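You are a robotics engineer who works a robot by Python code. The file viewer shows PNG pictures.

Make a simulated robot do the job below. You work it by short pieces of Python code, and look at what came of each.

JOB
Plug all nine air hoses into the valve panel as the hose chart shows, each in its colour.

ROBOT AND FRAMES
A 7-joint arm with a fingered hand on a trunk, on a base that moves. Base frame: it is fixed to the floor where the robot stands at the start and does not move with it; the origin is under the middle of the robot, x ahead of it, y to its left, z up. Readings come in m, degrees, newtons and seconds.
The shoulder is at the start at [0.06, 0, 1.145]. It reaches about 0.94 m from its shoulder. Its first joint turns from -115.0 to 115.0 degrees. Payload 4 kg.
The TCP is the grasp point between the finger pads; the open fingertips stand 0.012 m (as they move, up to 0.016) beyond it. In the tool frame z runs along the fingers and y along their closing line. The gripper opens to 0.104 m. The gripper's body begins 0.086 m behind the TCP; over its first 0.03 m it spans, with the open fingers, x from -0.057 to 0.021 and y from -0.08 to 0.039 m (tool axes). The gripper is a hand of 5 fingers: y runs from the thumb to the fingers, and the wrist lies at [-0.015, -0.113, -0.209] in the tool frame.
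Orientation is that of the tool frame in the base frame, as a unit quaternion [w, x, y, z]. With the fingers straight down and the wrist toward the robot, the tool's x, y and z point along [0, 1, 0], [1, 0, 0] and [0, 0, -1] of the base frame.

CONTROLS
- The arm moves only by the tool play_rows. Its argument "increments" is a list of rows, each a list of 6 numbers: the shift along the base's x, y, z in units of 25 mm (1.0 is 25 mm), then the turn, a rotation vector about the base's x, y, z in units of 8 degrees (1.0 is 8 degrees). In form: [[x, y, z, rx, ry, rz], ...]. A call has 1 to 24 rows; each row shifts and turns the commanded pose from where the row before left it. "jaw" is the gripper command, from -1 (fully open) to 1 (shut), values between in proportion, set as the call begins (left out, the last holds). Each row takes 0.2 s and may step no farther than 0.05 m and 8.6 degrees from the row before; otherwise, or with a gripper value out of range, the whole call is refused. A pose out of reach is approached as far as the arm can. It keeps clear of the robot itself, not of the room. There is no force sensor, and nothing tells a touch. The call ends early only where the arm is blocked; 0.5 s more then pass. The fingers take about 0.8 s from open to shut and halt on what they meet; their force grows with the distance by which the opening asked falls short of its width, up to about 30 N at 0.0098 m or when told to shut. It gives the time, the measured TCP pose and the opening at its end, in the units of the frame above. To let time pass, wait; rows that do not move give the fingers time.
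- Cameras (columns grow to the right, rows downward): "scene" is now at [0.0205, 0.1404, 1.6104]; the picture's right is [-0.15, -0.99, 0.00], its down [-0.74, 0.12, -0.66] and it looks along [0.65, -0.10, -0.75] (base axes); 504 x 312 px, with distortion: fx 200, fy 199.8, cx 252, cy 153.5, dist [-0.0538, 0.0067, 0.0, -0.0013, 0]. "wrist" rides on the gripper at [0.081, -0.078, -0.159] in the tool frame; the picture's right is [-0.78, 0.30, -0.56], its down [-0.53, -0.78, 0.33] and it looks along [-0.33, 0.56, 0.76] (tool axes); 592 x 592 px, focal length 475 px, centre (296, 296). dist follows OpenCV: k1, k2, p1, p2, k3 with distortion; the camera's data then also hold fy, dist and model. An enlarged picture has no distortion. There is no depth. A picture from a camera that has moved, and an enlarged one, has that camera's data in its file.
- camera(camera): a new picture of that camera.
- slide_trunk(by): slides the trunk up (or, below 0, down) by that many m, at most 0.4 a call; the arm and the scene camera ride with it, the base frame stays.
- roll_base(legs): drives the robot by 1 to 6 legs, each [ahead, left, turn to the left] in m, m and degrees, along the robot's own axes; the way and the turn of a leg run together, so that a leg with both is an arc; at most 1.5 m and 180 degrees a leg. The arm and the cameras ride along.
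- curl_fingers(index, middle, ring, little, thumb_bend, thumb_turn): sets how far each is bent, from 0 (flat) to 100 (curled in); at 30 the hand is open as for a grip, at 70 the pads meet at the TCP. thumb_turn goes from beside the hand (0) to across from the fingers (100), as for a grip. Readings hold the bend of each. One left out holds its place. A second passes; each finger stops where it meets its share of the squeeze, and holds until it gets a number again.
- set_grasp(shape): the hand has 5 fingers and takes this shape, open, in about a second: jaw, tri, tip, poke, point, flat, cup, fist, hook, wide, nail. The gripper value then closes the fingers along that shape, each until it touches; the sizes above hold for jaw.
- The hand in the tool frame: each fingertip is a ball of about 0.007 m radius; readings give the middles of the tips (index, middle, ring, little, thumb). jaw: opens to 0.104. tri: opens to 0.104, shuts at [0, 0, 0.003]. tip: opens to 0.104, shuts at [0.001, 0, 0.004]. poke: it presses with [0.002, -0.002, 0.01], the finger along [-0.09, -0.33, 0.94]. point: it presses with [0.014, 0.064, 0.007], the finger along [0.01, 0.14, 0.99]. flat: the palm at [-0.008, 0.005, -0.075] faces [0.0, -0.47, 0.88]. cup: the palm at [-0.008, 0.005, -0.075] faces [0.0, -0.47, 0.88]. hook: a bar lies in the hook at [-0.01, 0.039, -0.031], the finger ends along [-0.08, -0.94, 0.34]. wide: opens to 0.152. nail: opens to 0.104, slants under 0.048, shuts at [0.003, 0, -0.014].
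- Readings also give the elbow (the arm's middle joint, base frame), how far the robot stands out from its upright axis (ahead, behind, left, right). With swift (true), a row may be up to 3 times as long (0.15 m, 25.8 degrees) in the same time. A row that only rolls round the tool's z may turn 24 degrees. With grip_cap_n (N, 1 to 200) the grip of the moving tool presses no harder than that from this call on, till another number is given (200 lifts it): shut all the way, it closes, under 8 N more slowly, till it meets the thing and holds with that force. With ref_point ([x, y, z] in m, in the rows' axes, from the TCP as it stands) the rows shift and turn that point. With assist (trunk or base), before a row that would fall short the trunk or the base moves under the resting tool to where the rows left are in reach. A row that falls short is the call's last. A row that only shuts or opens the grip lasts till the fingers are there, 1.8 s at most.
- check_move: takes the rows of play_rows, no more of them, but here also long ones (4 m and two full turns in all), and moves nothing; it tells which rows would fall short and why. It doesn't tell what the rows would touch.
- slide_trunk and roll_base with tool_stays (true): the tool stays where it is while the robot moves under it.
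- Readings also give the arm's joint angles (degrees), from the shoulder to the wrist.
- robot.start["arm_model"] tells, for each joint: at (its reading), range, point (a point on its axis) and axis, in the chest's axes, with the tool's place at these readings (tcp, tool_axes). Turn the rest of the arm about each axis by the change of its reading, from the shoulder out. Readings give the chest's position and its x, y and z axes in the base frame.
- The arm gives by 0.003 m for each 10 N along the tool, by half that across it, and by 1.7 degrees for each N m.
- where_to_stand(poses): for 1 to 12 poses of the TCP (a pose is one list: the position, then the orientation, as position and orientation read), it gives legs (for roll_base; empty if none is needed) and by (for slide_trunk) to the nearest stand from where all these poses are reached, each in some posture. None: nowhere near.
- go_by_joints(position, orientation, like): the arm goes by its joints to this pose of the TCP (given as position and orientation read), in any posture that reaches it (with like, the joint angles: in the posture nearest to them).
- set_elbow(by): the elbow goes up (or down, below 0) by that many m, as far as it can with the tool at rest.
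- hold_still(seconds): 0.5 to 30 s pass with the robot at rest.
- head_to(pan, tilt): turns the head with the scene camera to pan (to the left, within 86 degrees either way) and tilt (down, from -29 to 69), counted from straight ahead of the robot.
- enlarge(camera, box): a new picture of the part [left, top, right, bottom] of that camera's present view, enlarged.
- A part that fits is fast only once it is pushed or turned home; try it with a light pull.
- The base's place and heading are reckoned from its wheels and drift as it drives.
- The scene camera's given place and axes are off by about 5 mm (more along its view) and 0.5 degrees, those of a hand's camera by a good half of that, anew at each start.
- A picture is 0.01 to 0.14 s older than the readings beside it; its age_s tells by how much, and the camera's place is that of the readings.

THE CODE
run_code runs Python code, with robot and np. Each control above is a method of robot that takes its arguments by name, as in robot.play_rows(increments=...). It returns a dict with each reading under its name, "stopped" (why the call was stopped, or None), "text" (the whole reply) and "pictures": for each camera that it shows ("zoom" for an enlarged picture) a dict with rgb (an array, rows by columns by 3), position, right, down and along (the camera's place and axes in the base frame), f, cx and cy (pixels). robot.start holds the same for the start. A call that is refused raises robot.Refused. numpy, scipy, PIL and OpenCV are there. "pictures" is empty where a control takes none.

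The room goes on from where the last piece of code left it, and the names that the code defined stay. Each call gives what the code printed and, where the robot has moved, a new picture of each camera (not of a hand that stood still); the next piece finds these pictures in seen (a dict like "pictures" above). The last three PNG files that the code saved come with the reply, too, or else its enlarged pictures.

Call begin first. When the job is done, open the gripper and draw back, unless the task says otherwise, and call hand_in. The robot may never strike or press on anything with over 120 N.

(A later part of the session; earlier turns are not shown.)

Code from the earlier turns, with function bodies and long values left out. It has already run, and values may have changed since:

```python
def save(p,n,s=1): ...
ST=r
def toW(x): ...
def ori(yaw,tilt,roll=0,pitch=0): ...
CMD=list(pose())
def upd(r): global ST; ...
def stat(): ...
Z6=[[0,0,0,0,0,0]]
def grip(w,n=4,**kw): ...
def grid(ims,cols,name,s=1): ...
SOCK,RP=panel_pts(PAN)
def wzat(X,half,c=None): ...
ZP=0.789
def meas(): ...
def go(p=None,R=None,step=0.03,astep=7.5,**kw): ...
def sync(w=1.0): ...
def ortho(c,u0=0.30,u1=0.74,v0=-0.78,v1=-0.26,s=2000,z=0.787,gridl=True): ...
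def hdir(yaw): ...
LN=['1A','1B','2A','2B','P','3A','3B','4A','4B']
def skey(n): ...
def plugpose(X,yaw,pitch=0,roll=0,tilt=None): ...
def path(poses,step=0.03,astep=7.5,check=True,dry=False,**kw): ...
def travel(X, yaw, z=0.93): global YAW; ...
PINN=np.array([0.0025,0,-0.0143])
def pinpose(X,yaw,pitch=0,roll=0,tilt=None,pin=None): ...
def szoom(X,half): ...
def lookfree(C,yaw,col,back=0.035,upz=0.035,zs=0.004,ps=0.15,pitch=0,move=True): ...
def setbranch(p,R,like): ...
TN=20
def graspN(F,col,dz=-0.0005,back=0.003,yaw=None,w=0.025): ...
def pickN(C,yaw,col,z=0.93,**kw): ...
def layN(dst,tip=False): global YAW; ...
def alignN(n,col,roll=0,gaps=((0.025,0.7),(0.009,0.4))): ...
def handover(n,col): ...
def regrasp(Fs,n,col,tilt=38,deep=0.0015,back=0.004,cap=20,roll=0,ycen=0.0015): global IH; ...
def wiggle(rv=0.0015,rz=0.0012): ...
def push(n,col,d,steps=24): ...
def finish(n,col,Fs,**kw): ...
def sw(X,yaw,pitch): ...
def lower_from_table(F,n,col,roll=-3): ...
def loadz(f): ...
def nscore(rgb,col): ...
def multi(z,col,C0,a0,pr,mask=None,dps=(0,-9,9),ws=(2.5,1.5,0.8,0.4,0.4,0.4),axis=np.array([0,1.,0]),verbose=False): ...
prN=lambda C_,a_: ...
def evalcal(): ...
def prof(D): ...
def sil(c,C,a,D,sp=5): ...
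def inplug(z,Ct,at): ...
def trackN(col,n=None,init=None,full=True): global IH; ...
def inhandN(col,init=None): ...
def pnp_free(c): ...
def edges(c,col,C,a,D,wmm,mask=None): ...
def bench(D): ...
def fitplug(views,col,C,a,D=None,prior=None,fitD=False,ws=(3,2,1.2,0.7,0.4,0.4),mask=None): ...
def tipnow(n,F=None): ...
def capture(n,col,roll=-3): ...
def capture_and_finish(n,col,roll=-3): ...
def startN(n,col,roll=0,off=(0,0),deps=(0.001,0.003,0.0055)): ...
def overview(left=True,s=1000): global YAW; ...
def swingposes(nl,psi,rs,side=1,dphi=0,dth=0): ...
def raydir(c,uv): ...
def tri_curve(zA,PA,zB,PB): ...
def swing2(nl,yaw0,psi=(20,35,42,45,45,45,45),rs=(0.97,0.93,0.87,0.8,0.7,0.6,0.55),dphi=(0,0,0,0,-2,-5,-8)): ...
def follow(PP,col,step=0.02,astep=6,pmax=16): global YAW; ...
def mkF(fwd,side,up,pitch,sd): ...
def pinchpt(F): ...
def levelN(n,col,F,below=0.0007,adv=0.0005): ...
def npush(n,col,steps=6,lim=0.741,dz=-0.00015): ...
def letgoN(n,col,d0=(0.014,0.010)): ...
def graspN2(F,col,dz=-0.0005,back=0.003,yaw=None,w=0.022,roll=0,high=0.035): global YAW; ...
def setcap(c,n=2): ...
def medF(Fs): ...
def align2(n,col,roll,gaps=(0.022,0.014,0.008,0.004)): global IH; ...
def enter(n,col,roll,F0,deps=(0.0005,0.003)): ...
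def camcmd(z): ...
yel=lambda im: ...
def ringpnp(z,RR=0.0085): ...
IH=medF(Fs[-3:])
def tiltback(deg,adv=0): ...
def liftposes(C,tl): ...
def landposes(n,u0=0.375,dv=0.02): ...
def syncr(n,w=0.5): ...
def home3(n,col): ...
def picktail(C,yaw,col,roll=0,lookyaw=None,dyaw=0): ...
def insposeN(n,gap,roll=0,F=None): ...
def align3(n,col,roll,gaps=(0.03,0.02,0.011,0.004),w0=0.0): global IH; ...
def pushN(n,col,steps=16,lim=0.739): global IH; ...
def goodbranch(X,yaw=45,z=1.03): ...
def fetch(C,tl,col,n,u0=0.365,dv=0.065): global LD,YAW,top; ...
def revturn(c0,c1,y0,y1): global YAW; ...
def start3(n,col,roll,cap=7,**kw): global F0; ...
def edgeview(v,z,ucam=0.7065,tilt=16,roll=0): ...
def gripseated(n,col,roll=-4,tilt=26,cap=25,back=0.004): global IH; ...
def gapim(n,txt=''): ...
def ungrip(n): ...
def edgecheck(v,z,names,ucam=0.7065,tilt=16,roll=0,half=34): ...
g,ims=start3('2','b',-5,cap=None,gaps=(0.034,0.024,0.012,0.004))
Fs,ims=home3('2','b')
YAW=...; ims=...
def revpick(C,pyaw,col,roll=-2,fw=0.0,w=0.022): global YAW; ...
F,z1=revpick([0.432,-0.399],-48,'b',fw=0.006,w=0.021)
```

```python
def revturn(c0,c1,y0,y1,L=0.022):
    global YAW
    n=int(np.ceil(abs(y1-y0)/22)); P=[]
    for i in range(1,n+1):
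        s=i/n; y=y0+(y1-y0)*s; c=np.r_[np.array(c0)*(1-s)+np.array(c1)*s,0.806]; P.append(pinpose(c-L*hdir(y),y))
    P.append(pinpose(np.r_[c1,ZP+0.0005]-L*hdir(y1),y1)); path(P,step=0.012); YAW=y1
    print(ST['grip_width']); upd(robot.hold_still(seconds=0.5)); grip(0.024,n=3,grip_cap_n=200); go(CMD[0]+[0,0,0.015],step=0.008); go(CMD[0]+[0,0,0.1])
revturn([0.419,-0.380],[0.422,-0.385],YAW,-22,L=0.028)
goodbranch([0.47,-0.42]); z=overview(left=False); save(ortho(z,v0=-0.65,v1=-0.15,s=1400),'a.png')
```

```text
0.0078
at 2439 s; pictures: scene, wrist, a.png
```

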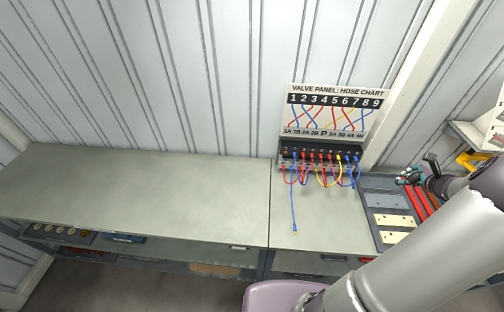

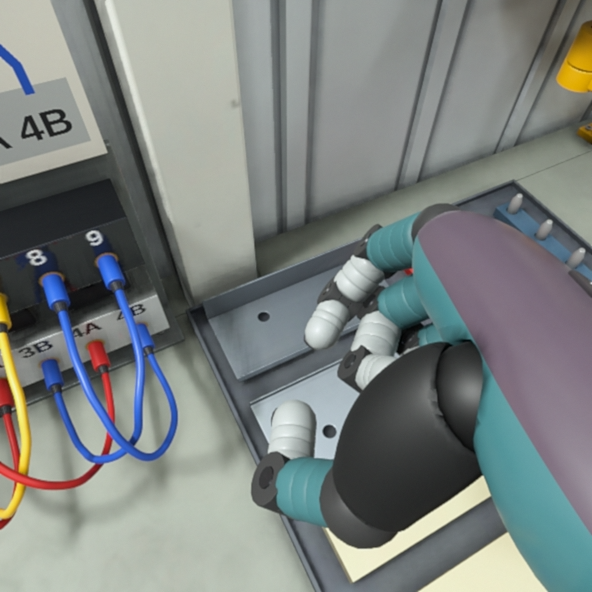

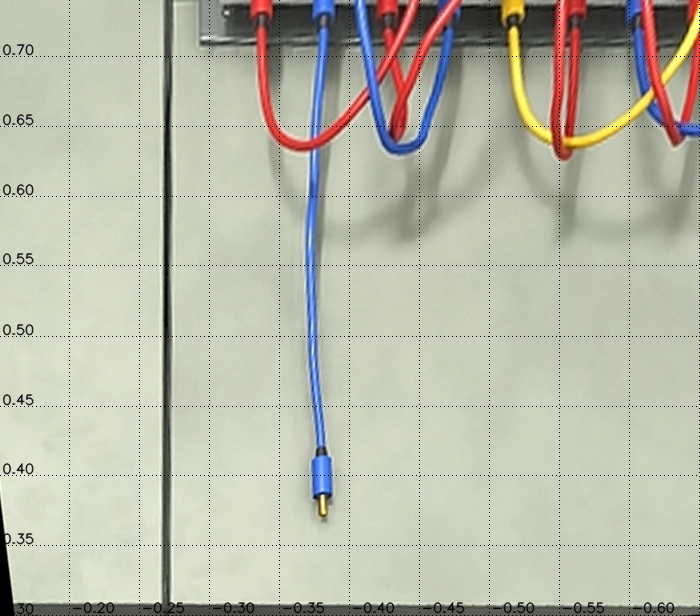

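```python
goodbranch([0.46,-0.42]); 
if abs(ST['joint angles'][2])>35: setbranch(*plugpose([0.46,-0.42,1.03],45),[20,12,0,135,-20,-22,60])
print(stat())
F,F2=picktail([0.400,-0.381],182,'b',dyaw=-2); print(stat(),toW(ST['elbow']).round(2))
assert F2['pitch']<8, 'tilted'
setcap(10); setcap(16); F=trackN('b'); v1=SOCK[skey('1')][1]
SW=[pinpose([0.402,-0.372,0.83],172,pitch=2)]+swing2('1B',170,psi=(25,38,44,47,47,47,47),rs=(0.96,0.92,0.86,0.79,0.69,0.6,0.55))
path(SW,dry=True); ims,g=follow(SW,'b'); print(stat())
if g and IH['up']>-3.7:
    ims2,g=follow([pinpose([0.648,-0.30,0.94],8,pitch=11),pinpose([0.646,v1,0.941],2,pitch=8,roll=-4)],'b',step=0.015,astep=5); ims+=ims2
z=szoom([0.6,-0.38,0.88],55); save(z,'b.png',1.5); grid(ims[-6:],6,'a.png',0.3)
```

```text
p [ 0.4612 -0.4201  1.0331] err mm [2.3 2.4 0.2] deg [0.2 0.  0. ] q [19.1, 9.5, 5.7, 137.9, -14.6, -16.9, 58.7] w 0.0236 chest z 1.1458
None
plug [ 0.3996 -0.3801  0.7888] yaw 181.4 pitch -0.4 inl 162 163 med 0.006
lag [-0.7  0.1  0. ] [-0.7  1.1  0.8]
nail fwd 3.2 side -1.1 up -0.7 | pitch 0.3 side -3.5 | inl 171/180 w 0.0082
nail fwd 3.4 side -1.2 up -0.8 | pitch 0.9 side -3.5 | inl 169/180 w 0.0082
p [ 0.3977 -0.3806  0.7895] err mm [-2.4 -0.6 -0.5] deg [-0.2 -0.2 -0.2] q [15.8, 62.8, 1.0, 93.8, -144.0, -57.7, 52.9] w 0.0082 chest z 1.1431
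None [ 0.35 -0.46  1.31]
nail fwd 3.2 side -1.5 up -0.7 | pitch 3.0 side -3.7 | inl 159/178 w 0.0066
every row is in reach
fingertips at the last pose, as now bent (base frame): [[0.664, 0.252, 0.945], [0.637, 0.223, 0.972], [0.628, 0.209, 0.966], [0.62, 0.199, 0.963], [0.644, 0.26, 0.944]] 13
nail fwd 3.3 side -1.3 up -1.1 | pitch 4.5 side -4.2 | inl 157/177 w 0.0065
nail fwd 3.4 side -1.3 up -1.3 | pitch 3.6 side -3.1 | inl 161/176 w 0.0065
nail fwd 3.4 side -1.3 up -1.2 | pitch 3.8 side -3.2 | inl 157/176 w 0.0065
nail fwd 3.5 side -1.3 up -1.1 | pitch 4.8 side -3.3 | inl 151/176 w 0.0065
nail fwd 3.6 side -1.2 up -1.3 | pitch 5.2 side -2.9 | inl 154/176 w 0.0065
nail fwd 3.6 side -0.9 up -1.7 | pitch 5.8 side -2.4 | inl 154/176 w 0.0061
nail fwd 3.7 side -1.0 up -1.4 | pitch 5.9 side -2.1 | inl 147/176 w 0.0061
nail fwd 3.7 side -0.9 up -1.5 | pitch 5.3 side -1.5 | inl 151/175 w 0.0061
p [ 0.655  -0.2712  0.9329] err mm [-1.3 -1.5  1.5] deg [0.2 0.4 0.1] q [-14.2, 49.3, 9.1, 95.9, 83.1, -43.2, 5.0] w 0.0061 chest z 1.1453
None
nail fwd 3.8 side -1.1 up -1.2 | pitch 5.1 side -1.3 | inl 157/176 w 0.0061
nail fwd 4.5 side -0.9 up -1.1 | pitch 6.0 side 2.3 | inl 159/173 w 0.0060
at 2472 s; pictures: scene, wrist, b.png, a.png
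```

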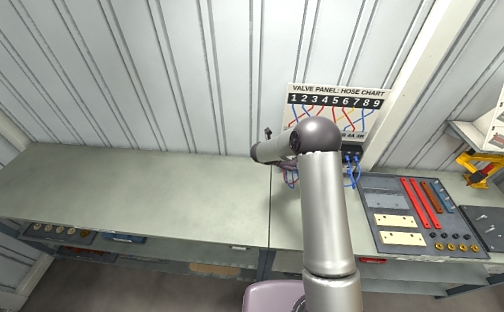

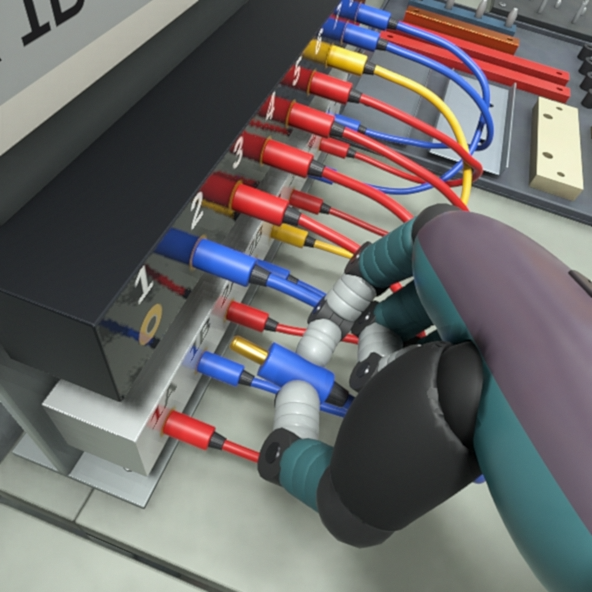

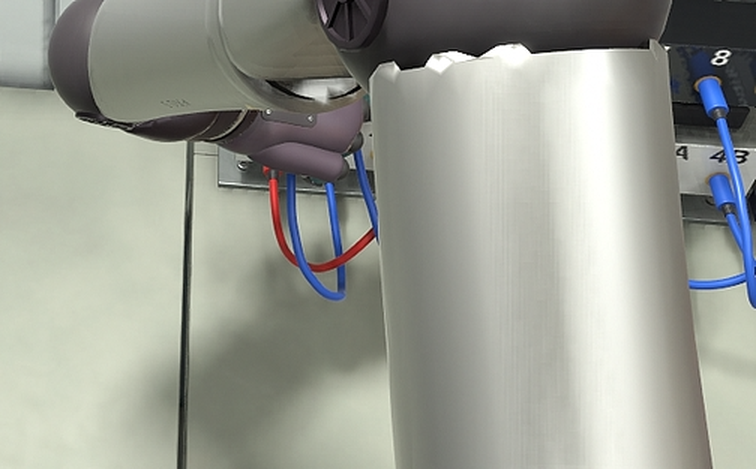

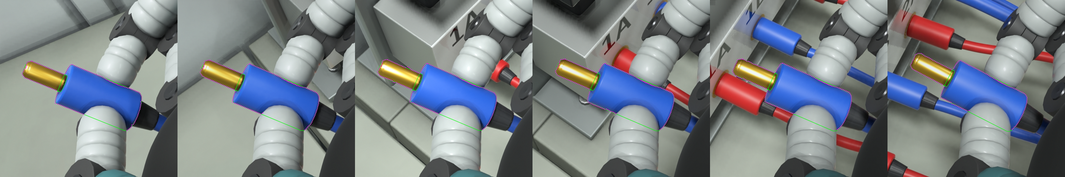

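```python
setcap(24); TWU=19; syncr('1',0.6)
g,ims=start3('1','b',-5,cap=None,gaps=(0.034,0.024,0.012,0.004)); print(g)
if g: Fs,ims2=home3('1','b'); ims+=ims2
grid(ims,3,'a.png',0.5); print(stat())
```

```text
rings ['1'] pinch corr [-0.3 -0.7  0.2]
  rings [] pinch corr [0. 0. 0.]
nail fwd 4.3 side -0.7 up -1.6 | pitch 6.4 side 1.9 | inl 152/173 w 0.0054
  tip rel socket u -34.2 v -0.1 z -0.3 | yaw 0.4 pitch 5.4
  rings [] pinch corr [ 0. -0.  0.]
nail fwd 4.3 side -0.6 up -1.6 | pitch 7.0 side 1.3 | inl 152/174 w 0.0054
  tip rel socket u -24.0 v 0.2 z 0.3 | yaw 0.6 pitch 5.9
nail fwd 4.2 side -0.7 up -1.5 | pitch 7.1 side 0.6 | inl 149/174 w 0.0056
  tip rel socket u -12.1 v 0.5 z 0.1 | yaw 0.8 pitch 6.0
nail fwd 4.2 side -1.0 up -1.1 | pitch 6.4 side -0.5 | inl 156/174 w 0.0057
  tip rel socket u -4.0 v 0.8 z 0.0 | yaw 1.0 pitch 5.3
use fwd 4.3 up -1.5 pitch 7.0 side 0.6 camfront at 3mm 0.731
nail fwd 4.1 side -0.9 up -1.4 | pitch 6.9 side -0.6 | inl 105/123 w 0.0057
  cmd 0.5 depth [-0.2  0.4  0.9] lag [-0.6 -0.2  0.9]
nail fwd 3.7 side -0.9 up -1.6 | pitch 5.1 side -0.2 | inl 97/116 w 0.0056
  cmd 3.0 depth [ 2.4 -0.1  0.1] lag [-0.2 -0.4  1.1]
True
  pinch off axis v -0.0 z -3.2
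nail fwd 3.7 side -1.0 up -1.8 | pitch 2.6 side -0.3 | inl 97/117 w 0.0056
  depth [ 3.5  0.5 -1.3] lag [-0.3  0.1 -1.8] world pitch 1.5 yaw 0.5
3.6/1.8[f3.4 u-2.3 p-5 s-3] 5.9/1.0[f3.4 u-2.2 p-5 s-3] 7.5/0.9[f3.4 u-2.2 p-5 s-3] 7.6/1.9[f3.0 u-2.5 p-4 s-3] 8.4/2.2[f2.6 u-2.4 p-5 s-3] 8.5/3.4[f2.4 u-2.5 p-5 s-3] w9.0/2.9[f2.4 u-2.2 p-6 s-2] 9.2/4.1[f2.3 u-2.2 p-5 s-3] w11.5/2.0[f2.5 u-2.1 p-6 s-1] 11.5/3.4[f2.5 u-2.1 p-6 s-2] w12.8/2.2[f2.5 u-2.0 p-6 s-1] 12.8/3.6[f2.5 u-2.1 p-6 s-2] w?13.8/2.7[f2.5 u-2.1 p-6 s-2] t?14.3/3.6[f2.5 u-2.1 p-6 s-2] ?14.5/4.9[f2.5 u-2.1 p-6 s-2]
1 depth 14.0 v 0.7 z 0.0 yaw 0.4 pitch 1.3 inl 84/88
p [ 0.6564 -0.3301  0.9631] err mm [ 0.1 -0.1 -0.6] deg [ 0.   0.  -0.1] q [-10.3, 48.4, 11.9, 87.3, 106.0, -56.5, -10.5] w 0.0215 chest z 1.1444
None
at 2502 s; pictures: scene, wrist, a.png
```

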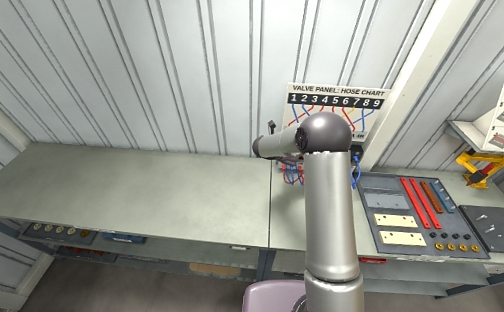

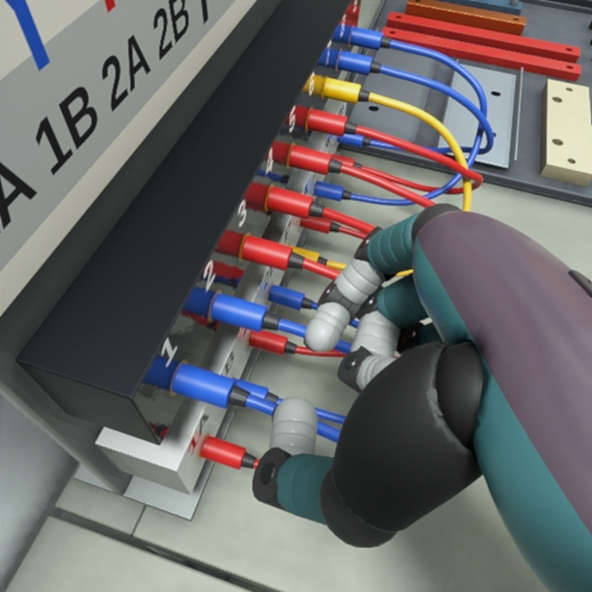

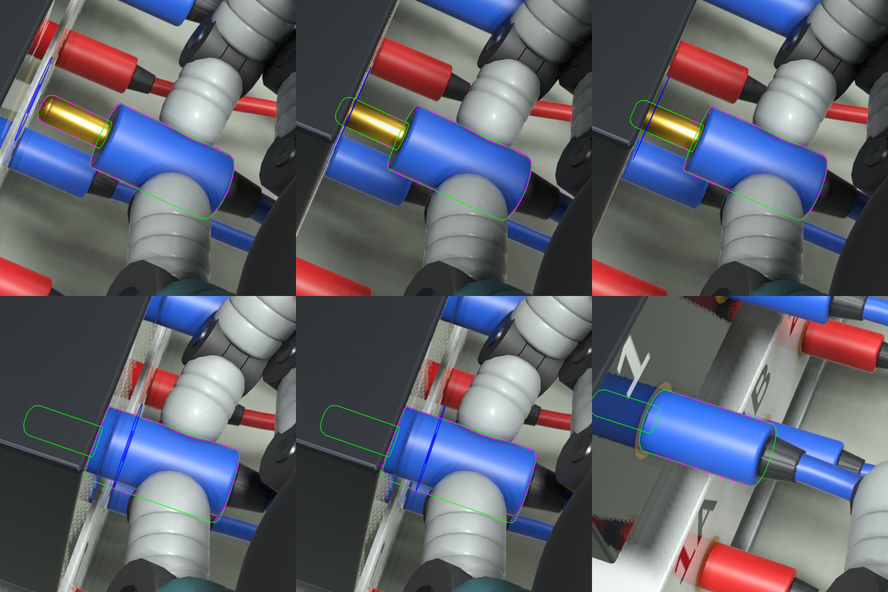

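```python
go(CMD[0]+[0,0,0.02]); UP=[];LO=[]
for i,nl in enumerate(LN):
    v=SOCK[skey(nl)][1]; im=edgecheck(v-0.009,0.985,[str(i+1),nl],ucam=0.706,half=30); UP.append(im[0]); LO.append(im[-1])
grid(UP,5,'a.png',0.45); grid(LO,5,'b.png',0.45); print(stat())
```

```text
p [ 0.6727 -0.6749  0.9694] err mm [ 0.2 -0.2 -1.4] deg [ 0.  -0.  -0.1] q [26.7, 54.7, 15.0, 67.7, 117.6, -47.5, -65.5] w 0.0215 chest z 1.1446
None
at 2514 s; pictures: scene, wrist, a.png, b.png
```

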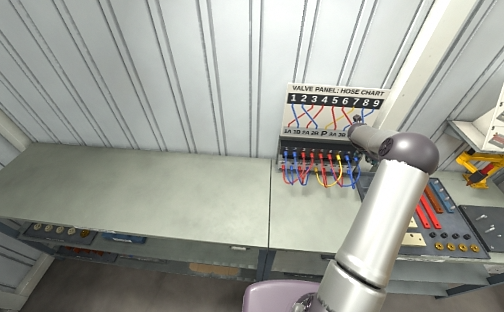

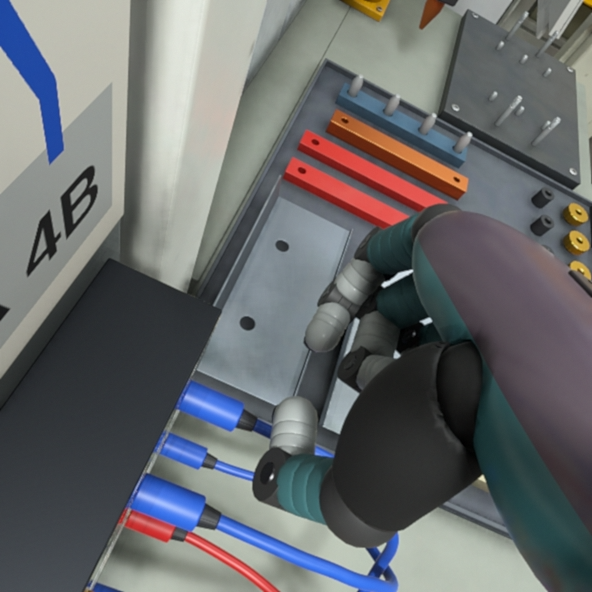

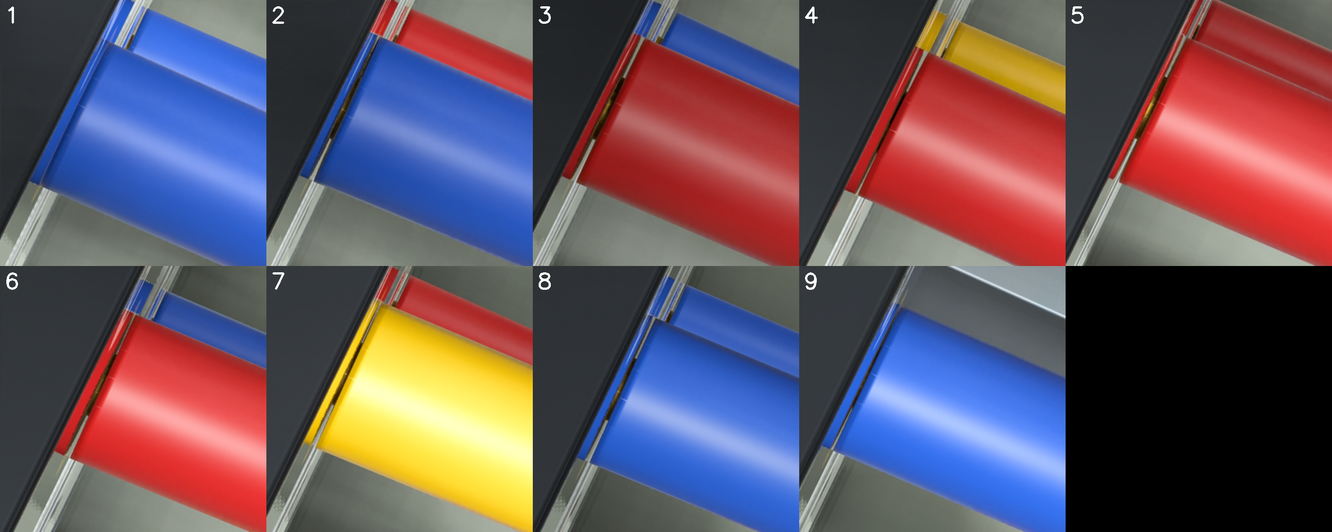

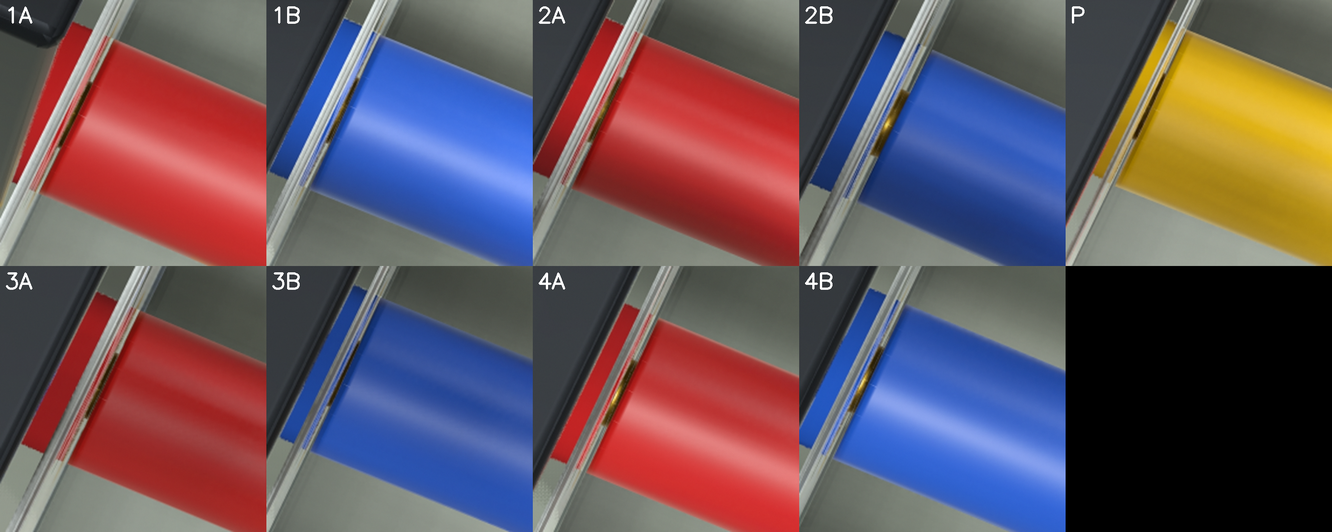

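```python
upd(robot.hold_still(seconds=30)); upd(robot.hold_still(seconds=30))
A=[];B=[]
for i in (7,3,0):
    nl=LN[i]; v=SOCK[skey(nl)][1]; im=edgecheck(v-0.009,0.985,[str(i+1),nl],ucam=0.706,half=30)
    A+= [UP[i],LO[i]]; B+=[im[0],im[-1]]
grid([a[100:420,20:340] for a in A+B],6,'a.png',0.7)
```

```text
at 2580 s; pictures: scene, wrist, a.png
```

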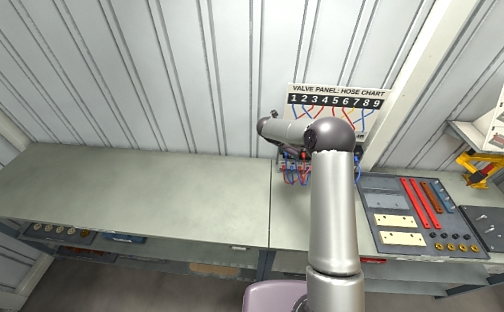

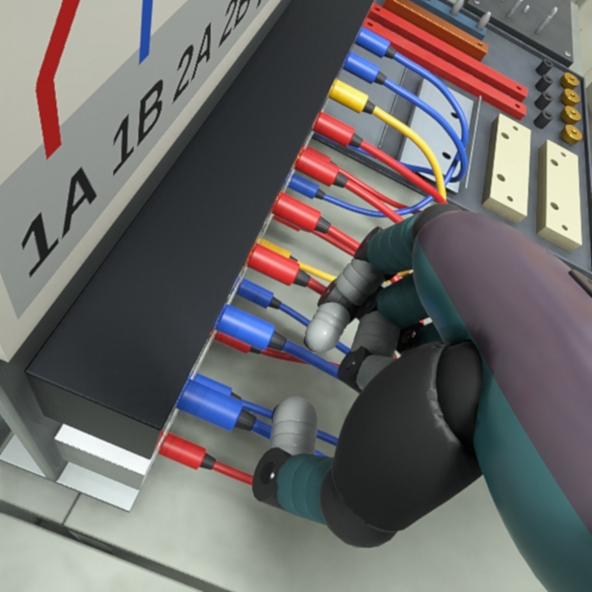

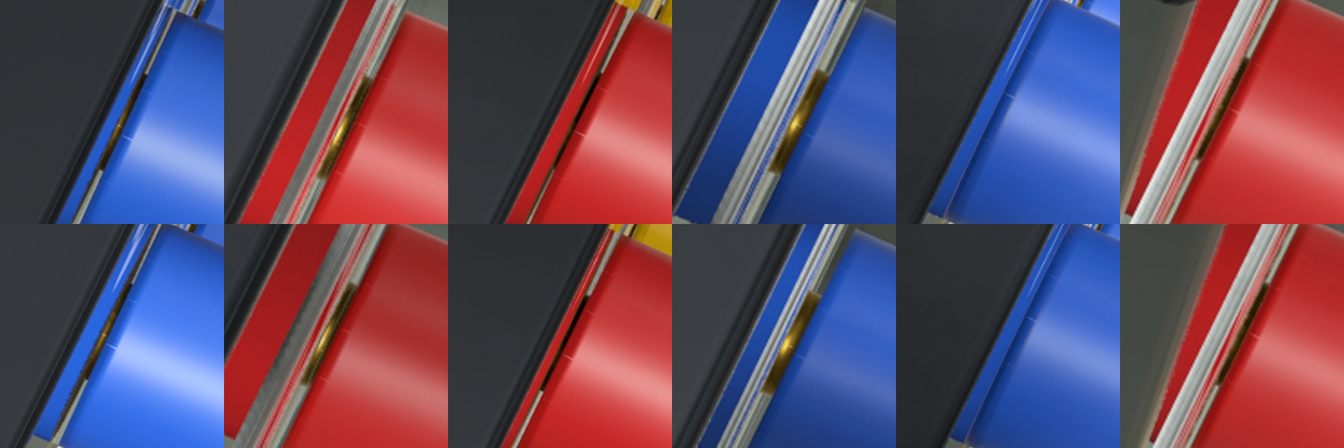

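```python
go(CMD[0]+[-0.07,0,0.06]); YAW=0
travel(np.array([0.46,-0.55,0]),30,z=1.08); goodbranch([0.45,-0.68],45,z=1.08)
upd(robot.set_grasp(shape='jaw')); upd(robot.play_rows(increments=Z6*4,jaw=-1,grip_cap_n=200)); print(stat())
z=szoom([0.70,-0.50,0.98],85); save(z,'a.png',2.2)
z2=szoom([0.66,-0.50,0.87],52); save(z2,'b.png',2.2)
```

```text
p [ 0.45   -0.6823  1.082 ] err mm [ 0.7  0.6 -1.1] deg [-0.   0.1  0.1] q [51.1, 21.0, -3.7, 109.2, -105.5, -36.2, 123.9] w 0.1038 chest z 1.145
None
at 2592 s; pictures: scene, wrist, a.png, b.png
```

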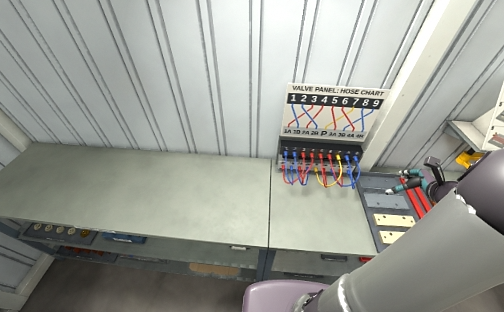

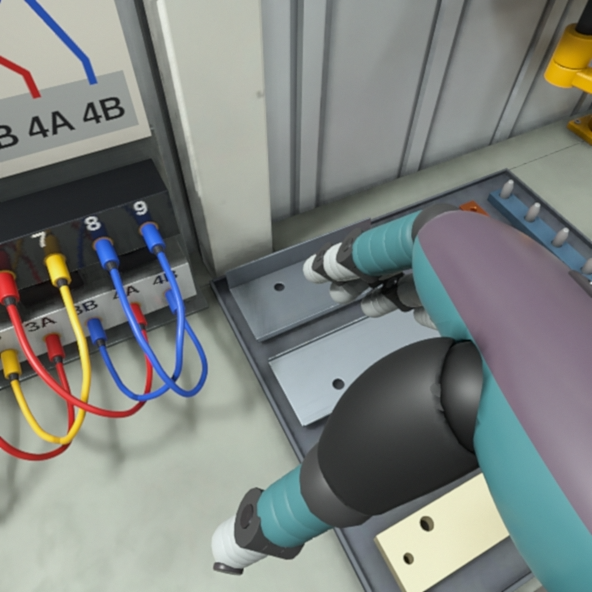

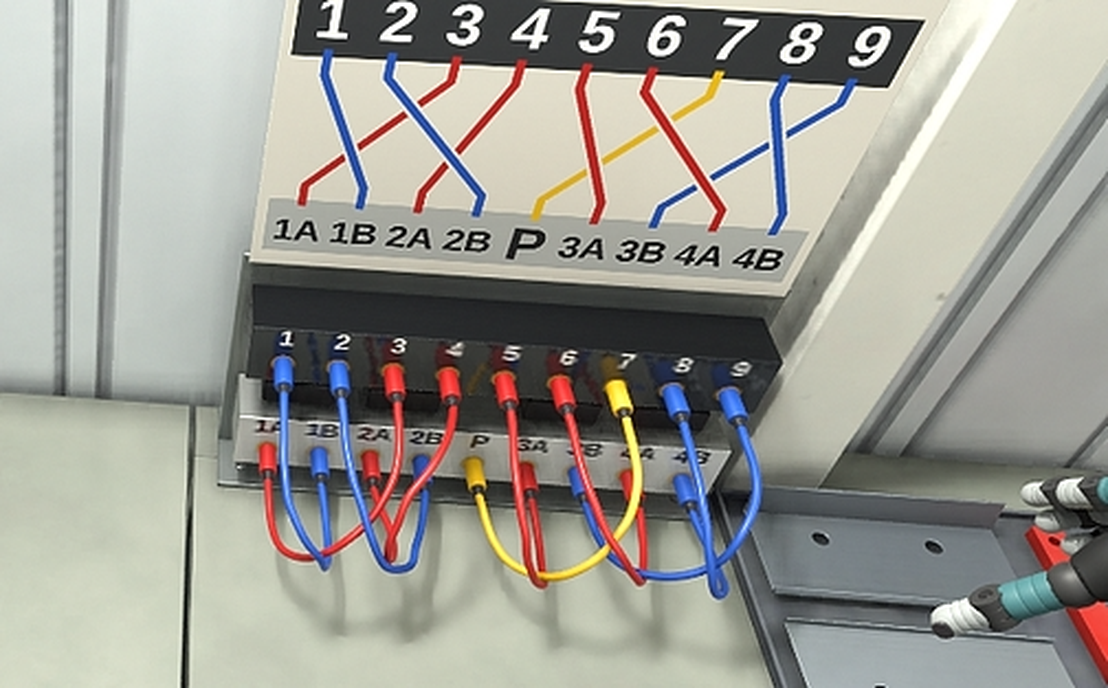

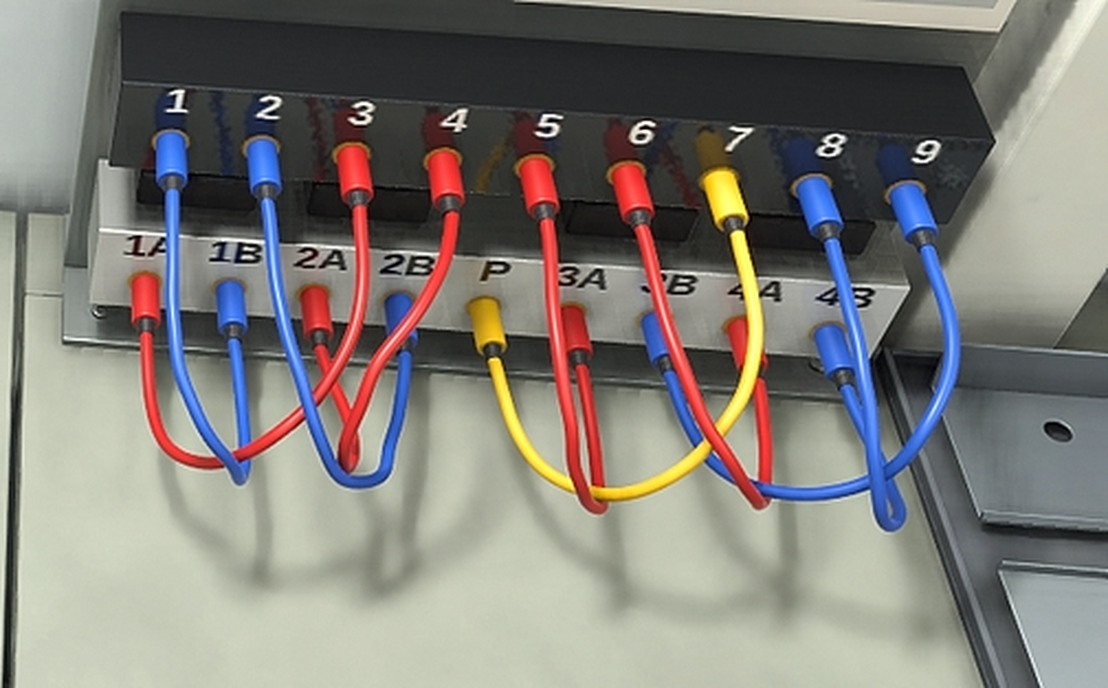

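Request:
hand_in()

```text
Handed in.
```

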